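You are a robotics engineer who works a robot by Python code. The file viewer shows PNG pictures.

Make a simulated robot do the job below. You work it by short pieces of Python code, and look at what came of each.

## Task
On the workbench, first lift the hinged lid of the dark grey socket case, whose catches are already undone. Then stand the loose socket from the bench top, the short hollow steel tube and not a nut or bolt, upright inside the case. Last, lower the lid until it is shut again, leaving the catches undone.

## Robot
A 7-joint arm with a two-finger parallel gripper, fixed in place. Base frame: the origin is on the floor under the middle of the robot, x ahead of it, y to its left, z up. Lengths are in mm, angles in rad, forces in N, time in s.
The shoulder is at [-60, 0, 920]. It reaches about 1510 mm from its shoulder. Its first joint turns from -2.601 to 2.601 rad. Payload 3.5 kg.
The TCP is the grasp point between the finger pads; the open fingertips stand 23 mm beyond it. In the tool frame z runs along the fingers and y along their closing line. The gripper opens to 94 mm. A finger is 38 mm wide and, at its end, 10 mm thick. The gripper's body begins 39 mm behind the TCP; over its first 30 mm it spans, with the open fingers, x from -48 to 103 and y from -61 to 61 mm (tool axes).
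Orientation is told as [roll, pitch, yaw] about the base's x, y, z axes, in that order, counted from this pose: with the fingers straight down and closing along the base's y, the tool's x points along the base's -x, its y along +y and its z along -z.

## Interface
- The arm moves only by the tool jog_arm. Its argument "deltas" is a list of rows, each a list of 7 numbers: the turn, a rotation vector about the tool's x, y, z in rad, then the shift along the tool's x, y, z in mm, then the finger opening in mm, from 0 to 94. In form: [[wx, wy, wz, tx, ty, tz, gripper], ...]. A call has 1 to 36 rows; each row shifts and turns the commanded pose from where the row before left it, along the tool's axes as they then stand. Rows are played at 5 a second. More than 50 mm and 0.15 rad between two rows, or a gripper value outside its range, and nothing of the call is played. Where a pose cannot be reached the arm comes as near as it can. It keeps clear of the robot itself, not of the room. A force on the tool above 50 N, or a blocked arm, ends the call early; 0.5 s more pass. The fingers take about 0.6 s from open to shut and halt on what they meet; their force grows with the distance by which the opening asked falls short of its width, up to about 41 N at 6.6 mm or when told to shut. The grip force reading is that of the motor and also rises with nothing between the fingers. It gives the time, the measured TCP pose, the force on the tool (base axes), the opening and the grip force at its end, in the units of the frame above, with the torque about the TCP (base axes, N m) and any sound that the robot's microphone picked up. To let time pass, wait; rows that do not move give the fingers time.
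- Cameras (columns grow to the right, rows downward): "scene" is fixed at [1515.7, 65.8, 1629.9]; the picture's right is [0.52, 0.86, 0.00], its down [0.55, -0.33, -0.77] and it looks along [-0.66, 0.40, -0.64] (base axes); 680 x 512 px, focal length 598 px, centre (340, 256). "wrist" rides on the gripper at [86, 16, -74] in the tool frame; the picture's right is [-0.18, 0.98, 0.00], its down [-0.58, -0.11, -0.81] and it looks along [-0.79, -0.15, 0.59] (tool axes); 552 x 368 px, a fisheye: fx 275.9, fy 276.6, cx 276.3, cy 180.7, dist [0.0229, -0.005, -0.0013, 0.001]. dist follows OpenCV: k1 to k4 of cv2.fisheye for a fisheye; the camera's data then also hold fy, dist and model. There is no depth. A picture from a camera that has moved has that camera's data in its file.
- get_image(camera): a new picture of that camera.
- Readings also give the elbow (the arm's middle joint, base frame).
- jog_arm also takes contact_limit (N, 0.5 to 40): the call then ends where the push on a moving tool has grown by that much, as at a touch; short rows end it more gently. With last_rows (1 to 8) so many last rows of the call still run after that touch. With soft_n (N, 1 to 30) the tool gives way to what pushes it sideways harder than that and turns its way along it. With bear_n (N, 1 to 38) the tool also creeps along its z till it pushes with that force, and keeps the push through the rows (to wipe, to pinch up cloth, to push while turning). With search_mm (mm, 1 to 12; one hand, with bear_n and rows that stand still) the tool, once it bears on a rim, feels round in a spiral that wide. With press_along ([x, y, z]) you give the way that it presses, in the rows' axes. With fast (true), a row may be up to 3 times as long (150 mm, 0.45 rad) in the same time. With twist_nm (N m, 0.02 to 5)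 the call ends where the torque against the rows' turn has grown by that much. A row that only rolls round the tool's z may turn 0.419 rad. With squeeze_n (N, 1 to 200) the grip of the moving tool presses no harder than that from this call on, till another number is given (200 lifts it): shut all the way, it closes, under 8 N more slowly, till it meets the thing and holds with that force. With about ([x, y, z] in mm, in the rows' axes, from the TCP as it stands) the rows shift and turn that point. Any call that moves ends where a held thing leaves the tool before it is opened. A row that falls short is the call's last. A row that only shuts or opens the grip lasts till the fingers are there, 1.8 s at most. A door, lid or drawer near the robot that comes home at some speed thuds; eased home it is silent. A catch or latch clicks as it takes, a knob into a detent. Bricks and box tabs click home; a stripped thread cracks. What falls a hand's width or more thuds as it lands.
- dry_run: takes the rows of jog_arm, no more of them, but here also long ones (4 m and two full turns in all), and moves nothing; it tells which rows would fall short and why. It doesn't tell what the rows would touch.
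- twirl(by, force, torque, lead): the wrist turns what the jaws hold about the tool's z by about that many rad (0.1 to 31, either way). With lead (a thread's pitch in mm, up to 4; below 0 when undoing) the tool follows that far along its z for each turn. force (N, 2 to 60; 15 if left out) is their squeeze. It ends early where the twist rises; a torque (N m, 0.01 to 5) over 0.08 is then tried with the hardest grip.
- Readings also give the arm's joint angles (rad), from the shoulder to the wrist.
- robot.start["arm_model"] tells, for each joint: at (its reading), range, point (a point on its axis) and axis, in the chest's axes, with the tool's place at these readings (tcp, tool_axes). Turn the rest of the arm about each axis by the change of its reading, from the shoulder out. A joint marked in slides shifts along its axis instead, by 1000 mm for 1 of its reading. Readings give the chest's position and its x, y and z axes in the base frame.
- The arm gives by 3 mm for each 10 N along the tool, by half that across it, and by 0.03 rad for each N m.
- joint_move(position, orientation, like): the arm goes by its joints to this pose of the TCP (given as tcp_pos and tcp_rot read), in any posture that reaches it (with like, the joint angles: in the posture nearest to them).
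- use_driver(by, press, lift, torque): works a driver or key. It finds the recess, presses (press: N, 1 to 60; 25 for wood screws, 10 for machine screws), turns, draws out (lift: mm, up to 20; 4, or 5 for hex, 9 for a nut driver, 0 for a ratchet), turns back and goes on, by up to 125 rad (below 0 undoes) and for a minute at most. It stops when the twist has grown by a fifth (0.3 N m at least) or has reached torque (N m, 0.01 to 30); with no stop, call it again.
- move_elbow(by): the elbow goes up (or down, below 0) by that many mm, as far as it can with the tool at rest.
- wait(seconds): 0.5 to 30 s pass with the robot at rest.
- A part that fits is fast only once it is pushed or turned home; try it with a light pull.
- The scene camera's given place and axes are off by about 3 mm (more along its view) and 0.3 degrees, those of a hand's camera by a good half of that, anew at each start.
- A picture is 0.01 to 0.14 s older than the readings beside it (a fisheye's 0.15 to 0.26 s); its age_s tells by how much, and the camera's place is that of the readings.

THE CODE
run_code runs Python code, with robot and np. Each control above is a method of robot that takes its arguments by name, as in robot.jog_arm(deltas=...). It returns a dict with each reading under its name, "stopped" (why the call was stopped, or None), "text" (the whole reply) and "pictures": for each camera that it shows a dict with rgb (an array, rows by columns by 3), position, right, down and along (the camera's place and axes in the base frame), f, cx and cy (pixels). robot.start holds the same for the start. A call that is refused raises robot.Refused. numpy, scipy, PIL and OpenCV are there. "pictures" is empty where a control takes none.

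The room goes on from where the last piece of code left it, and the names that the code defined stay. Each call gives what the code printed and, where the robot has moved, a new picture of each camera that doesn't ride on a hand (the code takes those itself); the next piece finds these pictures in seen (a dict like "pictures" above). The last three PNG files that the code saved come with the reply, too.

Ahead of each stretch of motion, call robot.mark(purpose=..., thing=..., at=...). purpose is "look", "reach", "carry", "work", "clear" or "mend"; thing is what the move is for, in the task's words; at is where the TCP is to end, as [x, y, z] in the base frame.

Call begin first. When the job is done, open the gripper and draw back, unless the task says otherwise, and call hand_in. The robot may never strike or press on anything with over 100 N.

Request:
begin()

```text
The code runs in /workdir/runs/start0.
time: 0.0
tcp_pos: [976.2, -3.1, 1071.5]
tcp_rot: [0.0, -0.001, -0.001]
force: [0.1, -0.2, -0.6]
wrist_torque: [-0.02, 0.0, 0.02]
gripper_width: 94.1
grasp_force: 0.1
joint angles: [0.003, 1.874, 0.243, 0.304, 0.0, -1.874, -0.003]
elbow: [883.0, -2.4, 1212.8]
chest position: [-61.0, 0.4, 918.5]
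chest axes: [[1.0, 0.0, 0.0001], [0.0, 1.0, -0.0002], [-0.0001, 0.0002, 1.0]]
at 0 s; pictures: scene
```

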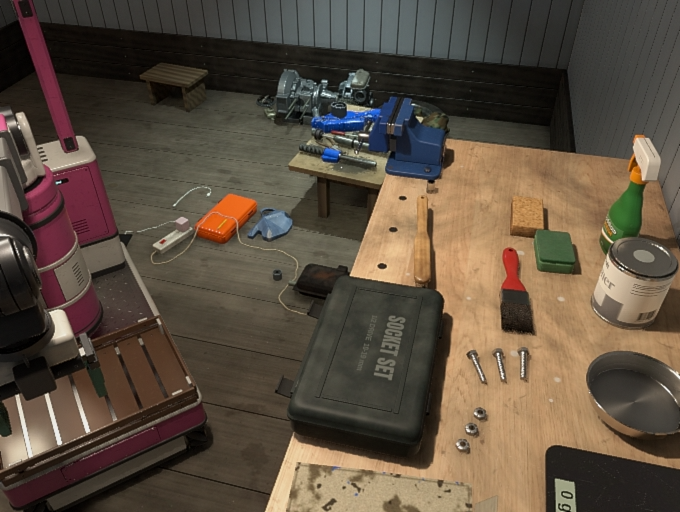

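```python
from PIL import Image
import cv2, json
print({k:v for k,v in robot.start.items() if k not in('pictures','text')})
s=robot.get_image(camera='scene'); w=robot.get_image(camera='wrist')
print(s['text']); print(w['text'])
S=s['pictures']['scene']; W=w['pictures']['wrist']
print({k:v for k,v in S.items() if k!='rgb'});print({k:v for k,v in W.items() if k!='rgb'})
Image.fromarray(S['rgb']).resize((1700,1280),Image.LANCZOS).save('s.png')
Image.fromarray(W['rgb']).resize((1380,920),Image.LANCZOS).save('w.png')
```

```text
{'stopped': None, 'time': 0.0, 'tcp_pos': [976.2, -3.1, 1071.5], 'tcp_rot': [0.0, -0.001, -0.001], 'force': [0.1, -0.2, -0.6], 'wrist_torque': [-0.02, 0.0, 0.02], 'gripper_width': 94.1, 'grasp_force': 0.1, 'joint angles': [0.003, 1.874, 0.243, 0.304, 0.0, -1.874, -0.003], 'elbow': [883.0, -2.4, 1212.8], 'chest position': [-61.0, 0.4, 918.5], 'chest axes': [[1.0, 0.0, 0.0001], [0.0, 1.0, -0.0002], [-0.0001, 0.0002, 1.0]], 'arm_model': {'at': [0.00349, 1.87413, 0.24243, 0.30334, 0.0, -1.87413, -0.00332], 'range': [[-2.56563, 2.56563], [0.66323, 2.40855], [0.0, 0.40143], [0.0, 0.40143], [-2.86234, 2.86234], [-2.00713, 2.00713], [-3.00197, 3.00197]], 'point': [[0.0, -0.2, -129.1], [0.1, -0.2, 0.9], [632.3, -2.4, 198.8], [940.9, -3.6, 295.4], [940.9, -3.6, 295.4], [1036.4, -3.9, 325.3], [1036.4, -3.9, 260.3]], 'axis': [[-0.0001, 0.0002, -1.0], [-0.0035, -1.0, -0.0002], [0.9543, -0.0034, 0.2987], [0.9543, -0.0034, 0.2987], [0.9543, -0.0034, 0.2987], [-0.0035, -1.0, -0.0002], [0.0, 0.0002, -1.0]], 'slides': [False, False, True, True, False, False, False], 'tcp': [1036.4, -3.9, 153.3], 'tool_axes': [[-1.0, 0.0002, 0.0], [0.0002, 1.0, 0.0002], [0.0, 0.0002, -1.0]]}}
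taken
taken
{'position': array([1515.7,   65.8, 1629.9]), 'right': array([0.5158, 0.8567, 0.    ]), 'down': array([ 0.5456, -0.3286, -0.7709]), 'along': array([-0.6604,  0.3977, -0.6369]), 'f': 597.5, 'cx': 340.0, 'cy': 256.0, 'age_s': 0.099}
{'position': array([ 888.8,   12.8, 1145.5]), 'right': array([ 0.1835,  0.983 , -0.0016]), 'down': array([ 0.5822, -0.1074,  0.806 ]), 'along': array([ 0.7921, -0.1488, -0.592 ]), 'f': 275.9, 'cx': 276.3, 'cy': 180.7, 'fy': 276.6, 'dist': array([ 0.0229, -0.005 , -0.0013,  0.001 ]), 'model': 'fisheye', 'age_s': 0.217}
at 0 s; pictures: s.png, w.png
```

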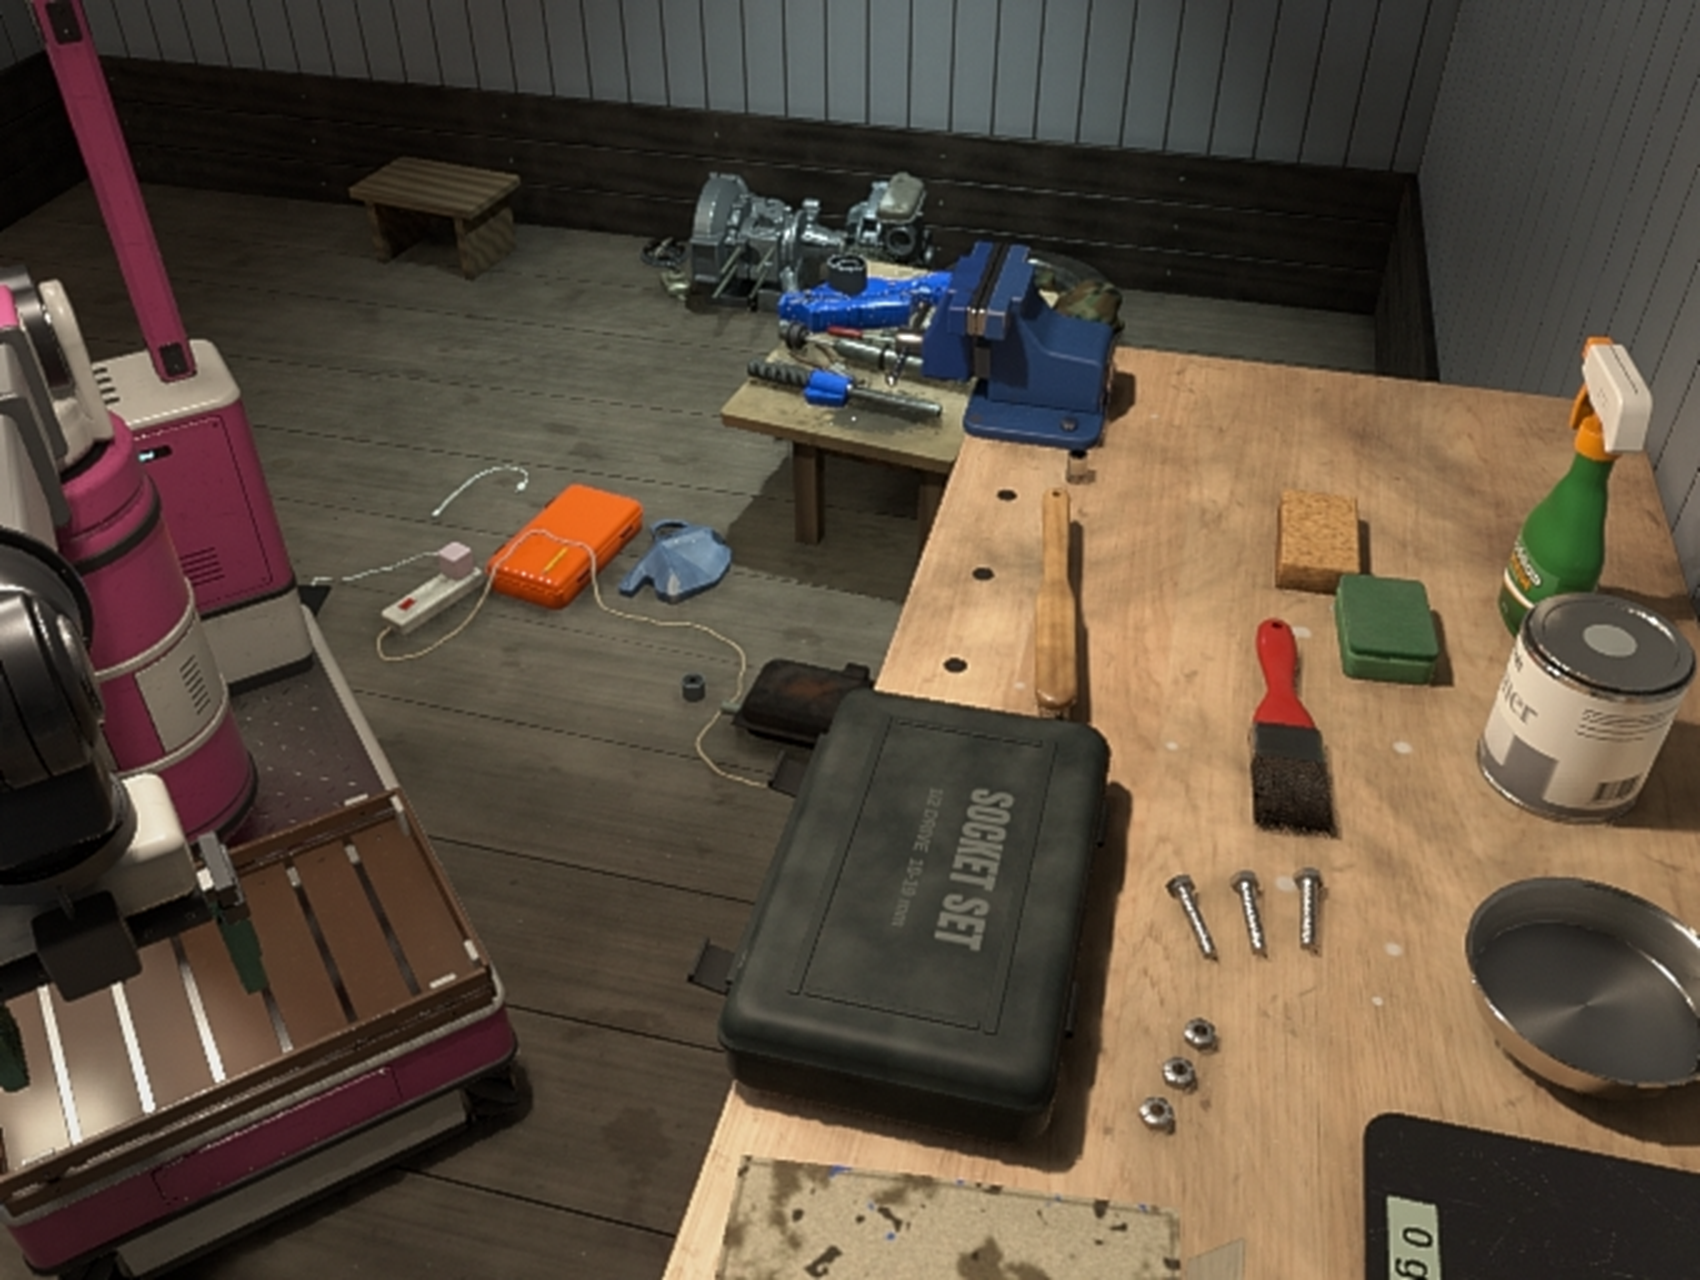

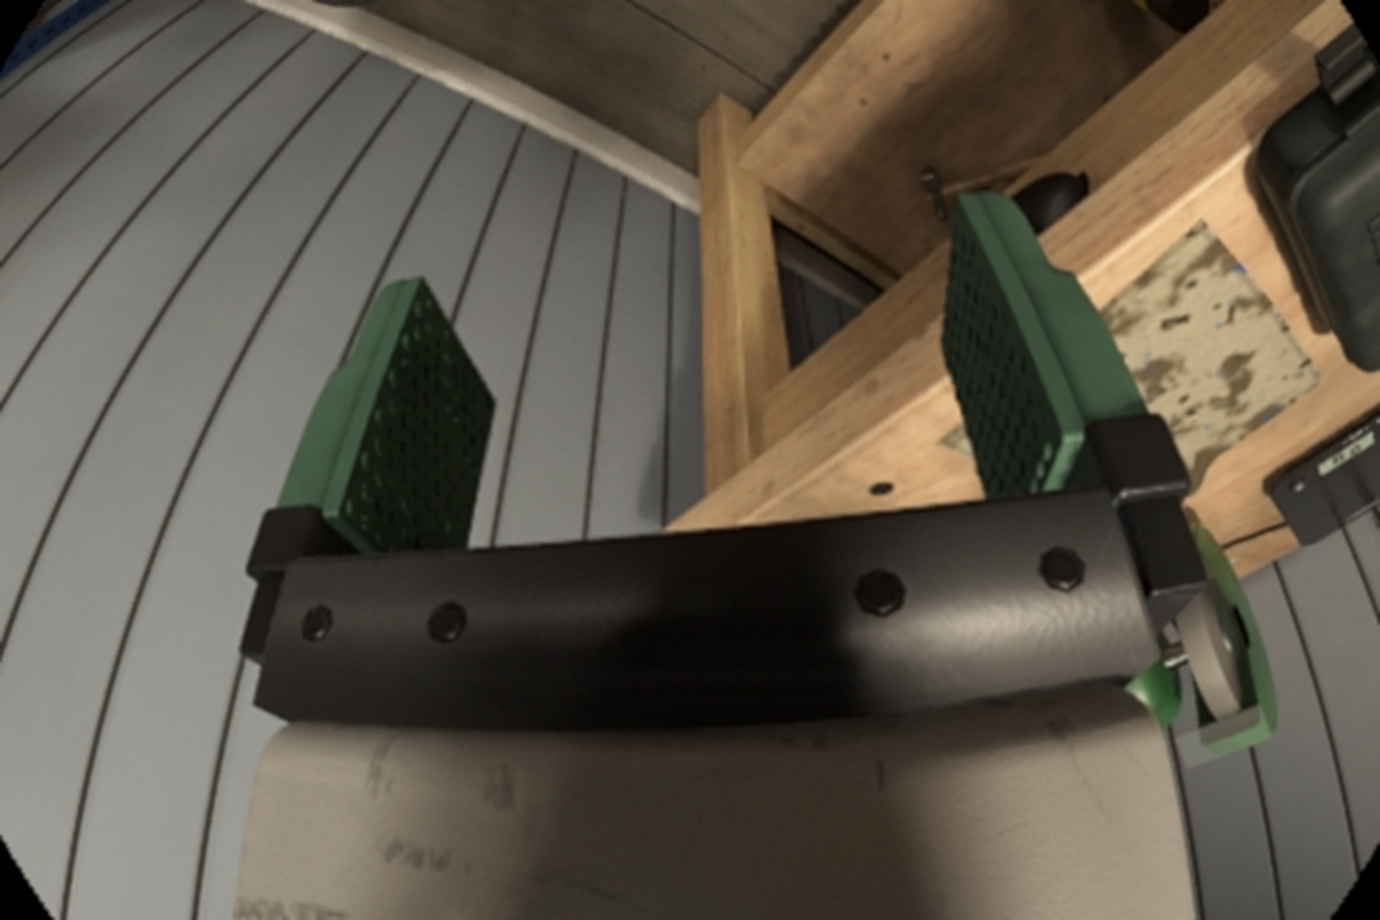

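```python
from scipy.spatial.transform import Rotation as Rot
np.set_printoptions(precision=3,suppress=True,linewidth=150)
def ray(P,u,v):
    if P.get('model')=='fisheye':
        K=np.array([[P['f'],0,P['cx']],[0,P['fy'],P['cy']],[0,0,1]])
        xd=(u-P['cx'])/P['f']; yd=(v-P['cy'])/P['fy']
        td=np.hypot(xd,yd); t=td; k=P['dist']
        for i in range(20):
            t=td/(1+k[0]*t**2+k[1]*t**4+k[2]*t**6+k[3]*t**8)
        d=np.array([np.sin(t)*xd/max(td,1e-9),np.sin(t)*yd/max(td,1e-9),np.cos(t)])
    else:
        d=np.array([(u-P['cx'])/P['f'],(v-P['cy'])/P['f'],1.]); d/=np.linalg.norm(d)
    D=d[0]*np.array(P['right'])+d[1]*np.array(P['down'])+d[2]*np.array(P['along'])
    return np.array(P['position'],float),D/np.linalg.norm(D)
def proj(P,X):
    X=np.atleast_2d(np.array(X,float))-np.array(P['position'])
    x=X@np.array(P['right']);y=X@np.array(P['down']);z=X@np.array(P['along'])
    if P.get('model')=='fisheye':
        r=np.hypot(x,y);t=np.arctan2(r,z);k=P['dist']
        td=t*(1+k[0]*t**2+k[1]*t**4+k[2]*t**6+k[3]*t**8)
        return np.c_[P['cx']+P['f']*td*x/r,P['cy']+P['fy']*td*y/r]
    return np.c_[P['cx']+P['f']*x/z,P['cy']+P['f']*y/z]
def atz(P,u,v,z):
    o,d=ray(P,u,v); return o+d*(z-o[2])/d[2]
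def tri(*obs):
    A=np.zeros((3,3));b=np.zeros(3);R=[]
    for P,u,v in obs:
        o,d=ray(P,u,v);M=np.eye(3)-np.outer(d,d);A+=M;b+=M@o;R.append((o,M))
    X=np.linalg.solve(A,b)
    return X,[round(float(np.linalg.norm(M@(X-o))),2) for o,M in R]
def crop(P,x0,y0,x1,y1,sc,name,gamma=1.0,grid=20,pts=None,lines=None):
    im=P['rgb'][y0:y1,x0:x1].astype(float)/255
    im=(np.clip(im,0,1)**gamma*255).astype(np.uint8)
    im=cv2.resize(im,None,fx=sc,fy=sc,interpolation=cv2.INTER_CUBIC)
    im=np.ascontiguousarray(im)
    f=lambda p:(int(round((p[0]-x0+.5)*sc)),int(round((p[1]-y0+.5)*sc)))
    if grid:
        for x in range((x0//grid+1)*grid,x1,grid):
            X=f((x,0))[0];cv2.line(im,(X,0),(X,10),(255,255,0),1);cv2.putText(im,str(x),(X-12,22),0,.4,(255,255,0),1)
        for y in range((y0//grid+1)*grid,y1,grid):
            Y=f((0,y))[1];cv2.line(im,(0,Y),(10,Y),(255,255,0),1);cv2.putText(im,str(y),(12,Y+4),0,.4,(255,255,0),1)
    if pts is not None:
        for p in pts: cv2.circle(im,f(p),3,(255,0,0),-1)
    if lines is not None:
        for L in lines:
            for a,b in zip(L[:-1],L[1:]): cv2.line(im,f(a),f(b),(0,255,255),1)
    Image.fromarray(im).save(name)
q=lambda a:(a/2.5-.3)
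print(tri((S,q(745),q(1157)),(W,q(1203),q(221))))
print(tri((S,q(1178),q(1208)),(W,q(1320),q(380))))
print(tri((S,q(838),q(1170)),(W,q(1240),q(270))))
print(tri((S,q(825),q(1260)),(W,q(1175),q(321))))
crop(S,260,260,480,480,6,'a.png',0.55)
crop(S,390,150,470,230,12,'b.png',0.8,10)
crop(W,452,0,552,170,8,'c.png',0.6,10)
S0=S;W0=W
```

```text
(array([1093.436,  250.46 ,  877.863]), [1.51, 1.51])
(array([1242.932,  434.7  ,  878.038]), [3.69, 3.69])
(array([1127.899,  290.352,  879.636]), [1.41, 1.41])
(array([1168.516,  257.811,  878.125]), [2.0, 2.0])
at 0 s; pictures: a.png, b.png, c.png
```

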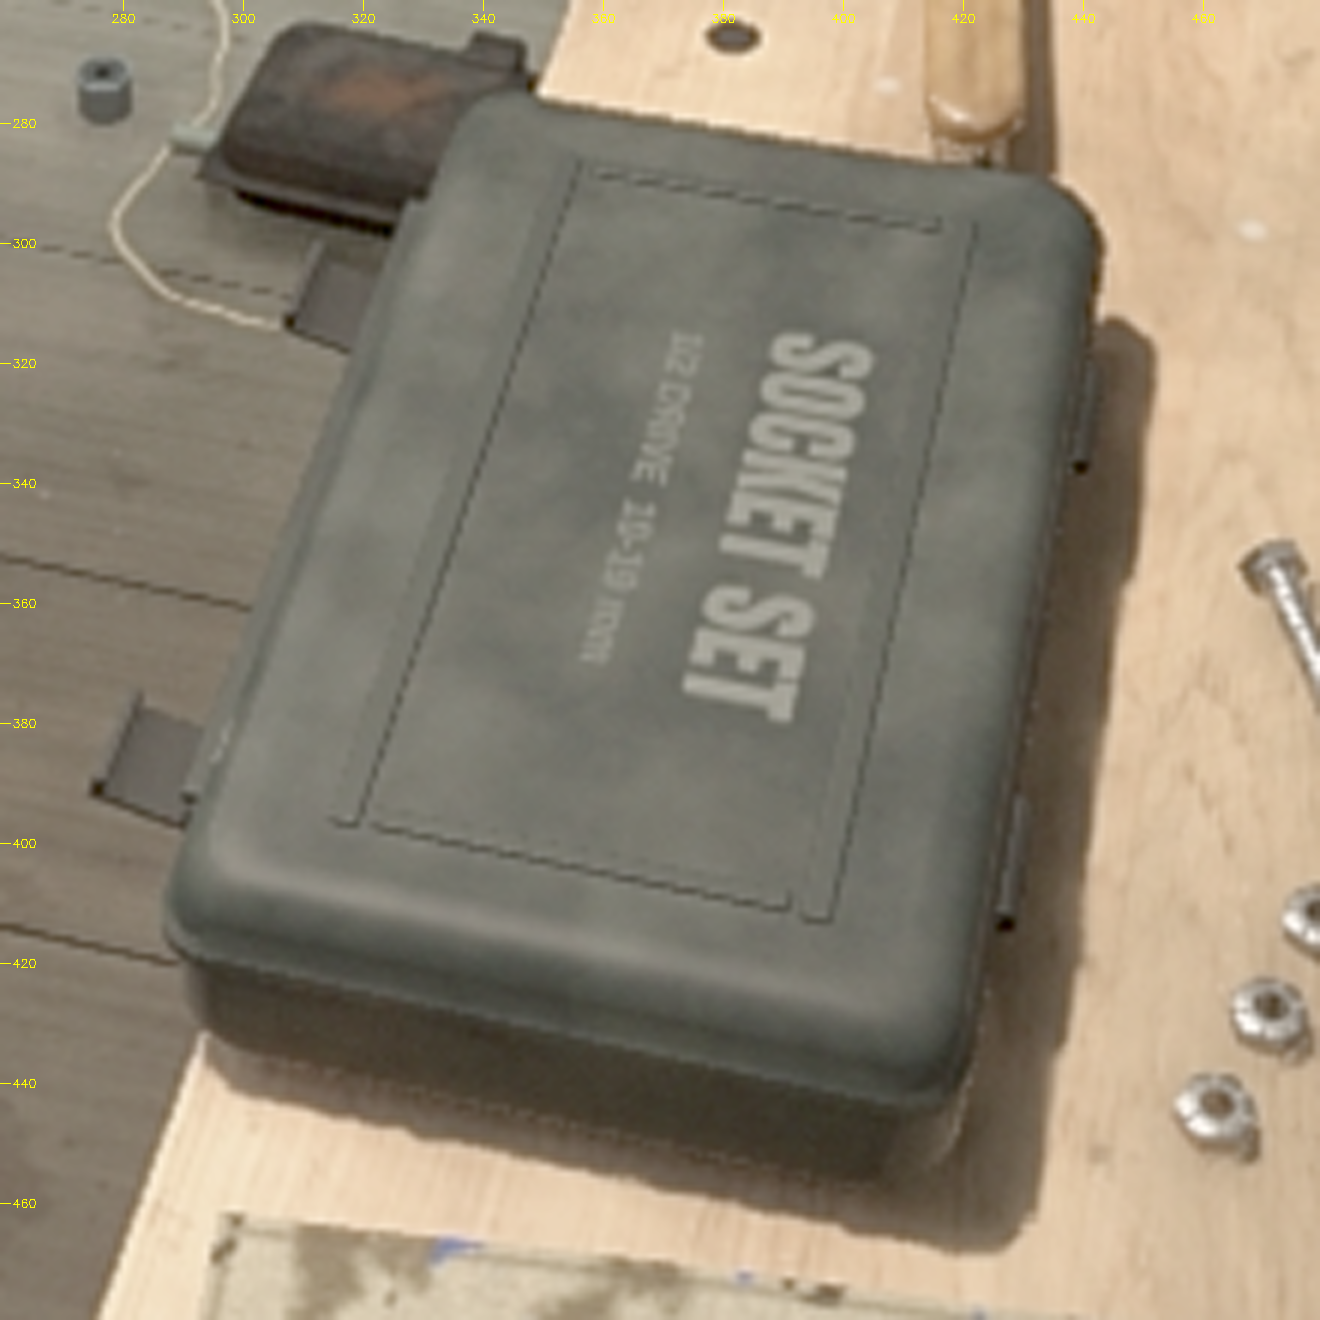

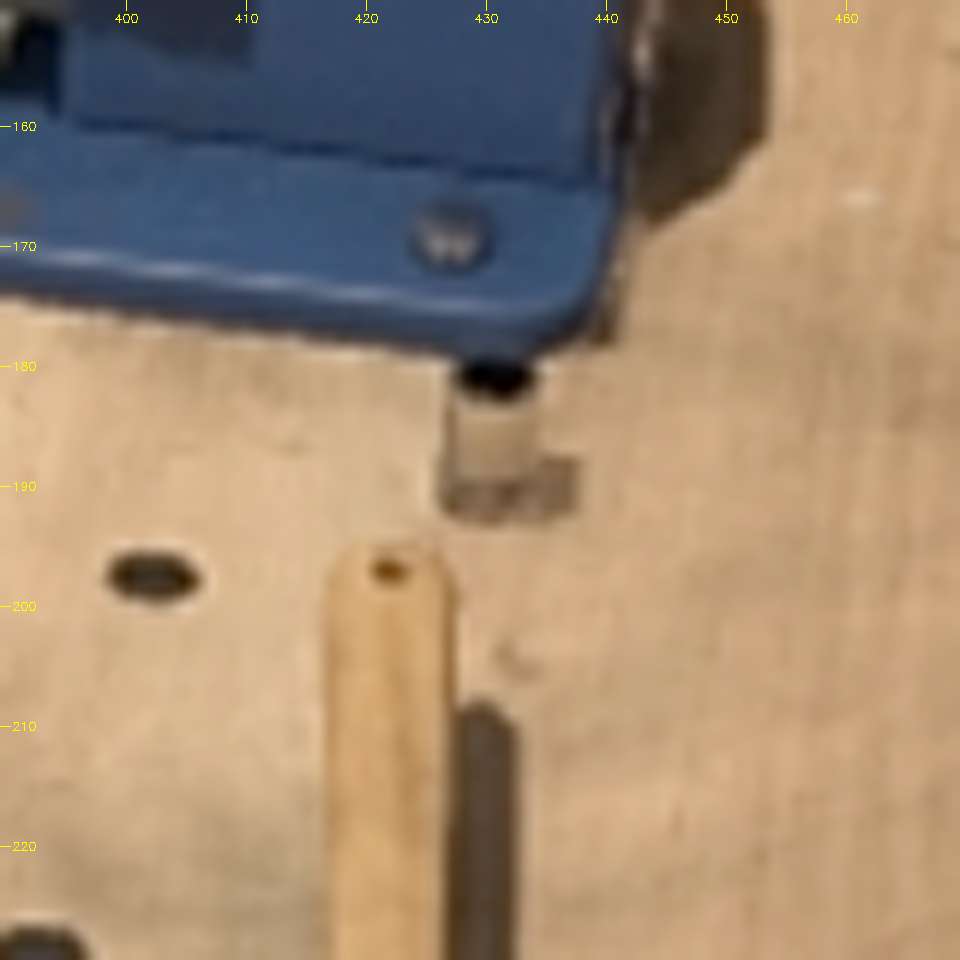

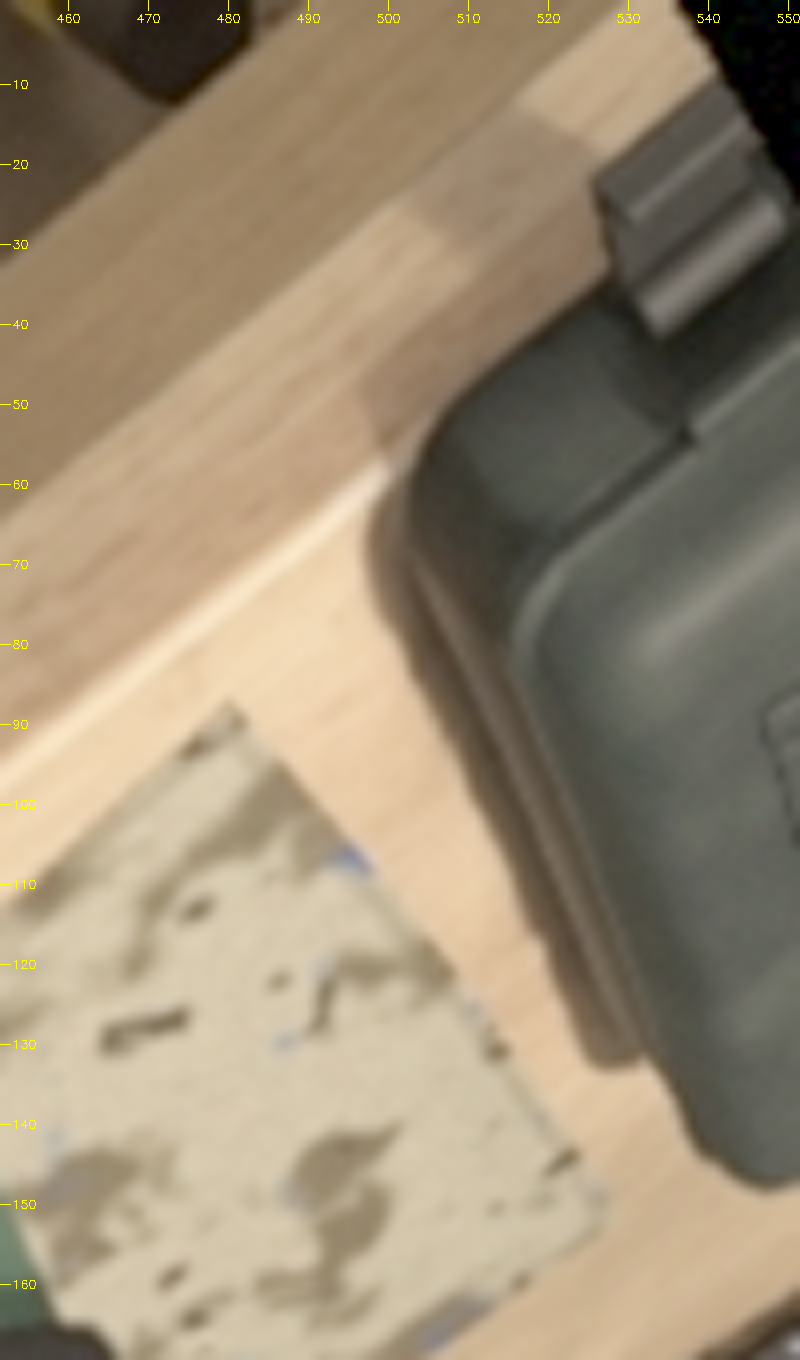

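```python
a=lambda x,y:(260+x/6-.5,260+y/6-.5)
c=lambda x,y:(452+x/8-.5,y/8-.5)
print('lip end',tri((S,*a(183,795)),(W,*c(688,428))))
print('lip root',tri((S,*a(198,797)),(W,*c(698,445))))
print('latch corner',tri((S,*a(93,795)),(W,*c(593,183))))
print('latch corner top',tri((S,*a(95,780)),(W,*c(630,220))))
print('rib corner',tri((S,*a(330,820)),(W,*c(762,715))))
ZB=878
for n,p in dict(edge1=(q(662),q(1280)),edge2=(q(875),q(688)),edge3=(q(965),q(440)),sock=(430,190.5),h1=(q(1006),q(495)),h2=(q(983),q(574)),h3=(q(955),q(665)),vise1=(q(965),q(438)),vise2=(436,179),far=(q(1125),q(348)),far2=(q(1575),q(398)),brushend=(422,196),brush2=(422,283)).items():
    print(n,atz(S,*p,ZB))
for z in (920,930,940,950):
    print(z,[atz(S,*a(*p),z)[:2] for p in [(183,795),(405,200),(1005,922),(1080,466),(330,820),(830,918),(975,225),(560,158)]])
# top view
def topview(P,z,x0,x1,y0,y1,sc,name,gamma=.7):
    xs=np.arange(x0,x1,1/sc);ys=np.arange(y1,y0,-1/sc)
    X,Y=np.meshgrid(xs,ys);uv=proj(P,np.c_[X.ravel(),Y.ravel(),np.full(X.size,z)]).astype(np.float32)
    im=cv2.remap(P['rgb'],uv[:,0].reshape(X.shape),uv[:,1].reshape(X.shape),cv2.INTER_CUBIC)
    im=np.ascontiguousarray(((im/255.)**gamma*255).astype(np.uint8))
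    for x in range(x0,x1,100): cv2.line(im,(int((x-x0)*sc),0),(int((x-x0)*sc),im.shape[0]),(255,255,0),1);cv2.putText(im,str(x),(int((x-x0)*sc)+2,12),0,.45,(255,255,0),1)
    for y in range(y0,y1,100): cv2.line(im,(0,int((y1-y)*sc)),(im.shape[1],int((y1-y)*sc)),(255,255,0),1);cv2.putText(im,str(y),(2,int((y1-y)*sc)-2),0,.45,(255,255,0),1)
    Image.fromarray(im).save(name)
topview(S,878,200,1500,0,1300,1,'t.png')
```

```text
lip end (array([1010.346,  284.189,  919.429]), [1.54, 1.54])
lip root (array([1012.798,  287.121,  919.708]), [1.35, 1.35])
latch corner (array([983.708, 271.342, 898.498]), [1.5, 1.5])
latch corner top (array([985.324, 271.909, 906.527]), [1.07, 1.07])
rib corner (array([1047.349,  305.159,  937.29 ]), [1.42, 1.42])
edge1 [1132.997  181.542  878.   ]
edge2 [793.951 521.992 878.   ]
edge3 [536.836 781.17  878.   ]
sock [641.124 831.82  878.   ]
h1 [632.147 760.3   878.   ]
h2 [718.042 675.147 878.   ]
h3 [803.016 589.31  878.   ]
vise1 [533.906 783.179 878.   ]
vise2 [609.54  873.843 878.   ]
far [ 474.67 1024.43  878.  ]
far2 [ 782.38  1339.209  878.   ]
brushend [649.684 802.624 878.   ]
brush2 [883.321 625.943 878.   ]
920 [array([1009.403,  285.328]), array([853.963, 437.96 ]), array([1142.199,  434.418]), array([1036.715,  540.322]), array([1034.396,  312.391]), array([1119.992,  399.715]), array([947.435, 572.882]), array([861.836, 485.916])]
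930 [array([1016.535,  282.236]), array([863.284, 432.718]), array([1147.46 ,  429.226]), array([1043.462,  533.637]), array([1041.175,  308.918]), array([1125.566,  395.011]), array([955.44 , 565.739]), array([871.046, 479.998])]
940 [array([1023.667,  279.143]), array([872.606, 427.475]), array([1152.722,  424.033]), array([1050.209,  526.953]), array([1047.955,  305.444]), array([1131.14 ,  390.307]), array([963.445, 558.596]), array([880.257, 474.08 ])]
950 [array([1030.799,  276.051]), array([881.927, 422.233]), array([1157.983,  418.841]), array([1056.956,  520.268]), array([1054.735,  301.97 ]), array([1136.714,  385.604]), array([971.45 , 551.453]), array([889.468, 468.162])]
at 0 s; pictures: t.png
```

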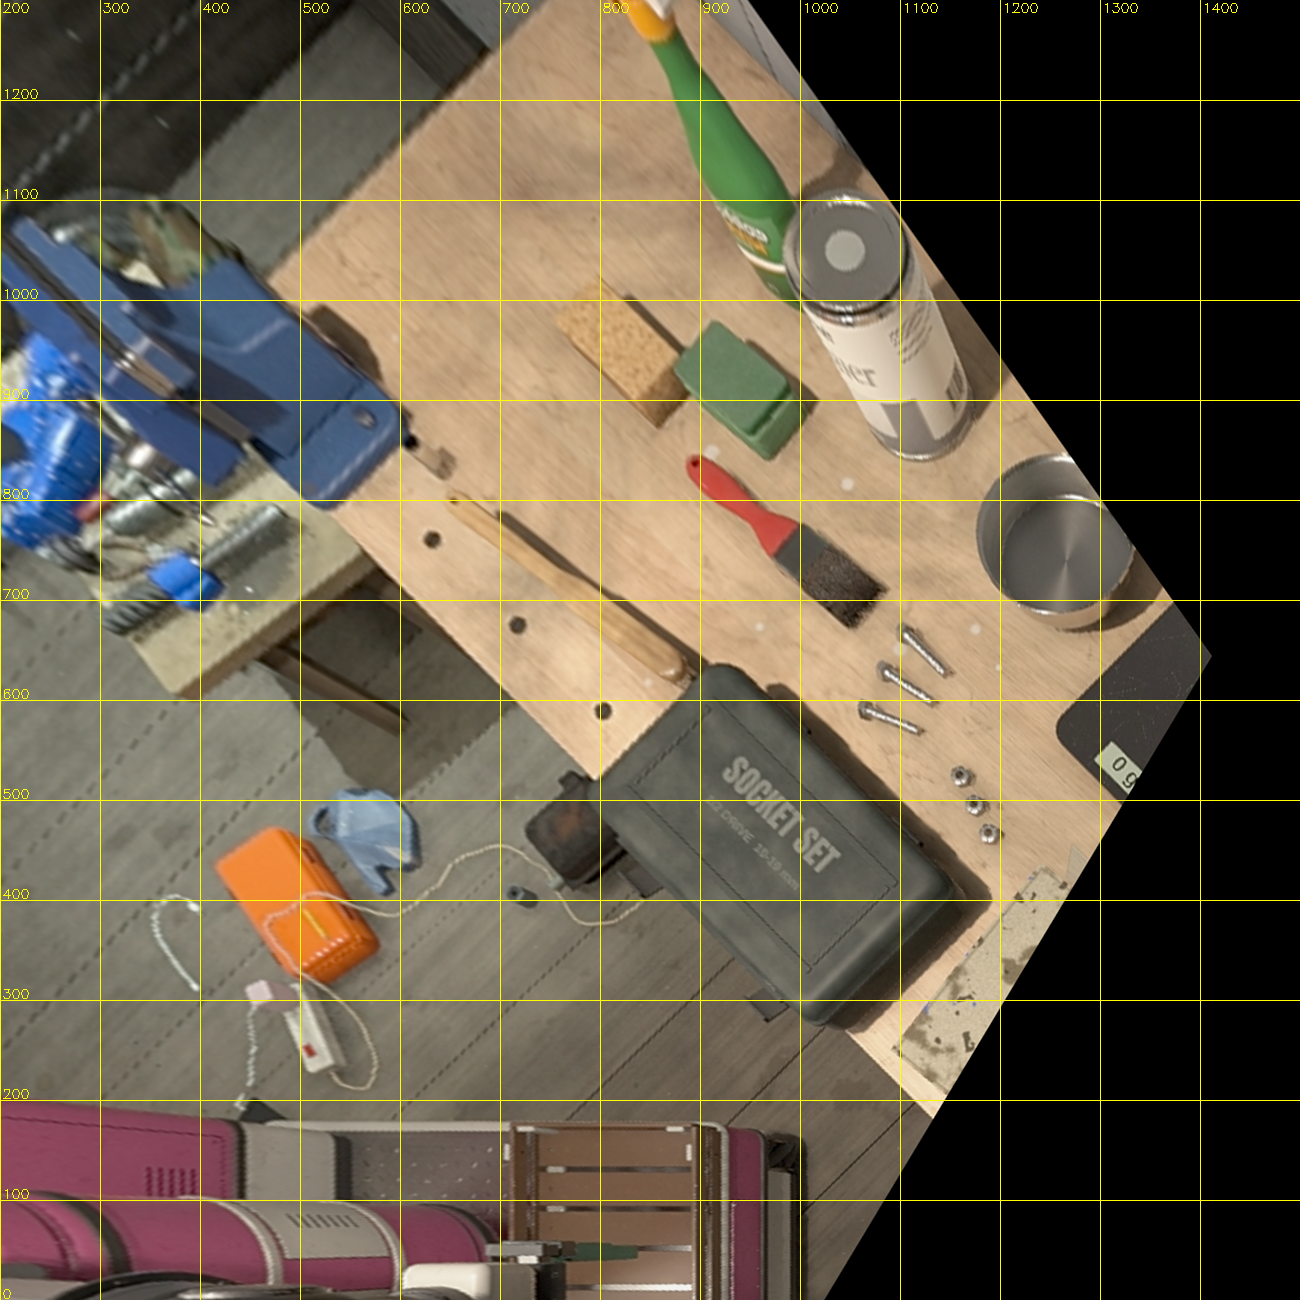

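```python
R0=np.diag([-1.,1,-1])
N=np.array([1,1,0])/2**.5; T=np.array([-1,1,0])/2**.5; Z=np.array([0,0,1.])
def B(n,t,z): return n*N+t*T+z*Z
def C(p): p=np.array(p,float); return np.array([p@N,p@T,p[2]])
def Rof(r): return Rot.from_euler('xyz',r['tcp_rot']).as_matrix()@R0
def Rpitch(deg):
    th=np.radians(deg); z=np.cos(th)*N-np.sin(th)*Z
    return np.c_[T,np.cross(z,T),z]
def rows_from(p,R,poses):
    rows=[]
    for p1,R1,g in poses:
        w=Rot.from_matrix(R.T@R1).as_rotvec(); t=R.T@(p1-p)
        rows.append([*map(float,w),*map(float,t),float(g)]); p,R=p1,R1
    return rows
def ease(n,ramp=.3):
    v=np.minimum(1,np.minimum((np.arange(n)+.5)/(ramp*n),(n-.5-np.arange(n))/(ramp*n))); return np.cumsum(v)/v.sum()
def slerp(Ra,Rb,s): return Ra@Rot.from_rotvec(s*Rot.from_matrix(Ra.T@Rb).as_rotvec()).as_matrix()
def line(p,R,g,p1,R1,g1,n): return [(p+(p1-p)*s,slerp(R,R1,s),g+(g1-g)*s) for s in ease(n)]
def mx(rows): r=np.array(rows); return len(r),np.linalg.norm(r[:,:3],axis=1).max(),np.linalg.norm(r[:,3:6],axis=1).max()
def show(r):
    print(r['text']); R=Rof(r); print('ntz',C(r['tcp_pos']),'z',C(R[:,2]),'x',C(R[:,0]),'F ntz',C(r['force']))
last=robot.start
p=np.array(last['tcp_pos']);R=Rof(last)
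P1=line(p,R,94,B(850,-404,924),Rpitch(0),32,18)
rows1=rows_from(p,R,P1);print(mx(rows1))
arc=[(B(1114-192*np.cos(f),-404,917+192*np.sin(f)),Rpitch(np.degrees(f)*.68),32) for f in np.radians(np.arange(10,131,10))]
print(robot.dry_run(deltas=rows_from(p,R,P1+arc))['text'])
```

```text
(18, np.float64(0.13595469600412857), np.float64(28.678420886243064))
would fall short: row 31 (row 31: joint 3, 4 at its end (1 is at the shoulder); short by 30.0 mm and 0.105 rad; no clear posture reaches the last pose from here)
at 0 s; pictures: scene
```

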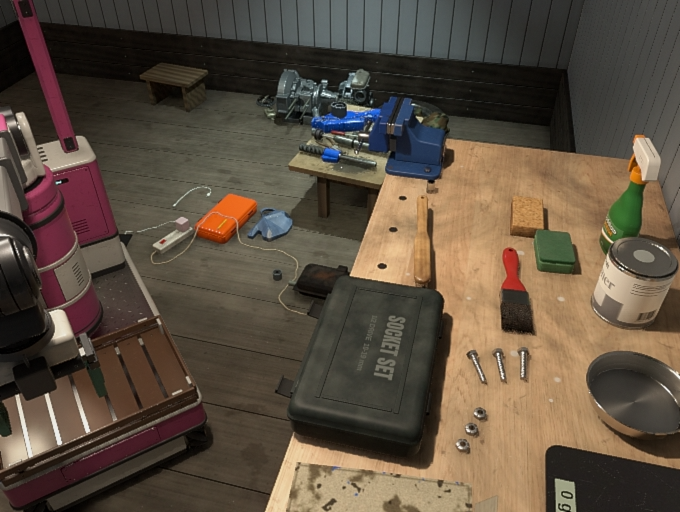

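```python
robot.mark(purpose='reach',thing='lid of the socket case',at=B(896,-404,924).tolist())
last=robot.jog_arm(deltas=rows1);show(last)
cmd=P1[-1]
W1=robot.get_image(camera='wrist')['pictures']['wrist'];S1=robot.get_image(camera='scene')['pictures']['scene']
crop(W1,0,0,552,368,3,'w.png',.6,50)
```

```text
time: 4.6
tcp_pos: [887.3, 315.3, 924.8]
tcp_rot: [1.569, -0.003, -0.782]
force: [-0.8, 0.2, 0.6]
wrist_torque: [0.03, 0.01, 0.0]
gripper_width: 32.3
grasp_force: 0.1
joint angles: [-0.229, 1.578, 0.126, 0.182, 1.557, -0.559, 0.012]
elbow: [666.7, 172.1, 925.7]
joints allow a turn about the tool's z of: [2.967, -2.967]
chest position: [-61.1, 0.7, 918.5]
chest axes: [[1.0, 0.0, 0.0002], [0.0, 1.0, -0.0005], [-0.0002, 0.0005, 1.0]]
ntz [ 850.367 -404.465  924.8  ] z [ 1.     0.003 -0.002] x [-0.003  1.    -0.003] F ntz [-0.424  0.707  0.6  ]
at 5 s; pictures: scene, w.png
```

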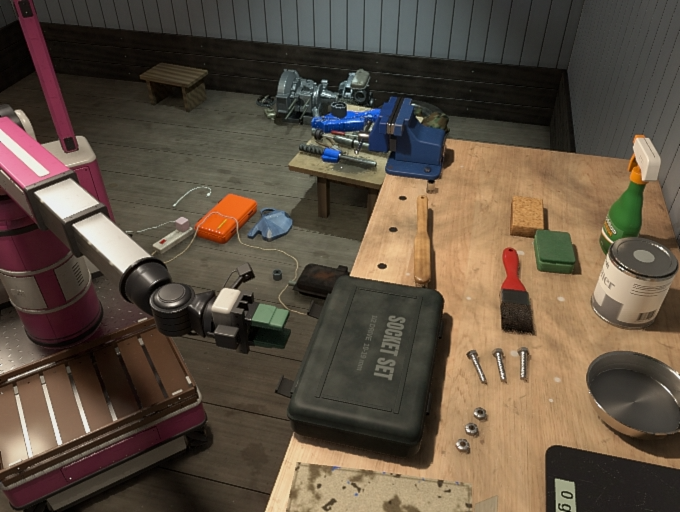

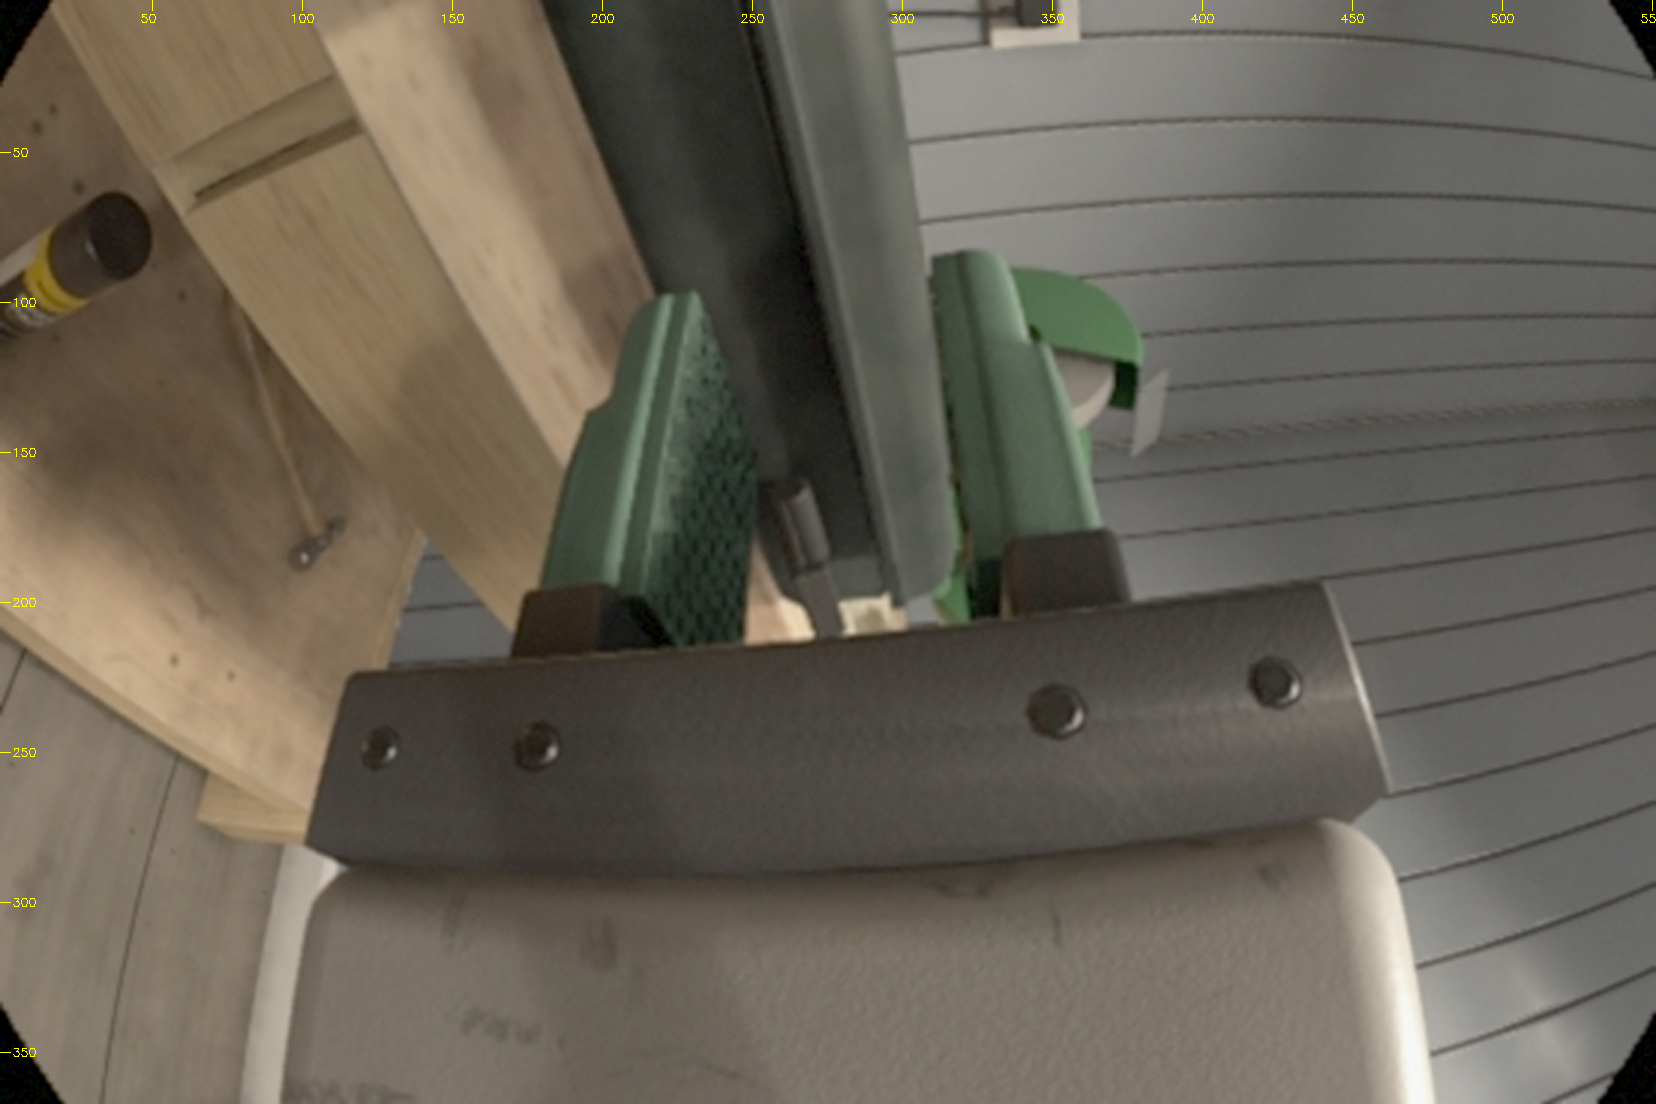

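```python
def planeview(P,o,ex,ey,x0,x1,y0,y1,sc,name,gamma=.6,step=10,lab=2):
    xs=np.arange(x0,x1,1/sc);ys=np.arange(y1,y0,-1/sc)
    X,Y=np.meshgrid(xs,ys);uv=proj(P,o+X.reshape(-1,1)*ex+Y.reshape(-1,1)*ey).astype(np.float32)
    im=cv2.remap(P['rgb'],uv[:,0].reshape(X.shape),uv[:,1].reshape(X.shape),cv2.INTER_CUBIC)
    im=np.ascontiguousarray(((im/255.)**gamma*255).astype(np.uint8));ov=im.copy()
    for i,x in enumerate(range(x0,x1,step)):
        cv2.line(ov,(int((x-x0)*sc),0),(int((x-x0)*sc),im.shape[0]),(255,255,0),1)
    for y in range(y0,y1,step): cv2.line(ov,(0,int((y1-y)*sc)),(im.shape[1],int((y1-y)*sc)),(255,255,0),1)
    im=cv2.addWeighted(im,.75,ov,.25,0)
    for x in range(x0,x1,step*lab): cv2.putText(im,str(x),(int((x-x0)*sc)+2,12),0,.45,(255,255,0),1)
    for y in range(y0,y1,step): cv2.putText(im,str(y),(2,int((y1-y)*sc)-2),0,.45,(255,255,0),1)
    Image.fromarray(im).save(name)
planeview(W1,B(915,0,0),-T,Z,330,560,860,960,6,'a.png',.5)
def fingers(r):
    p=np.array(r['tcp_pos']);R=Rof(r);g=r['gripper_width']/2;L=[]
    for s in(-1,1):
        L.append([p+R@np.array(v) for v in [(19,s*g,-20),(19,s*g,23),(-19,s*g,23),(-19,s*g,-20)]])
        L.append([p+R@np.array(v) for v in [(19,s*g,23),(19,s*(g+10),23),(-19,s*(g+10),23),(-19,s*g,23)]])
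    return L
crop(W1,170,0,390,220,6,'b.png',.5,20,lines=[proj(W1,l) for l in fingers(last)])
crop(S1,230,280,350,410,9,'c.png',.6,10,lines=[proj(S1,l) for l in fingers(last)])
print(C(W1['position']))
```

```text
[ 774.141 -317.774  940.2  ]
at 5 s; pictures: a.png, b.png, c.png
```

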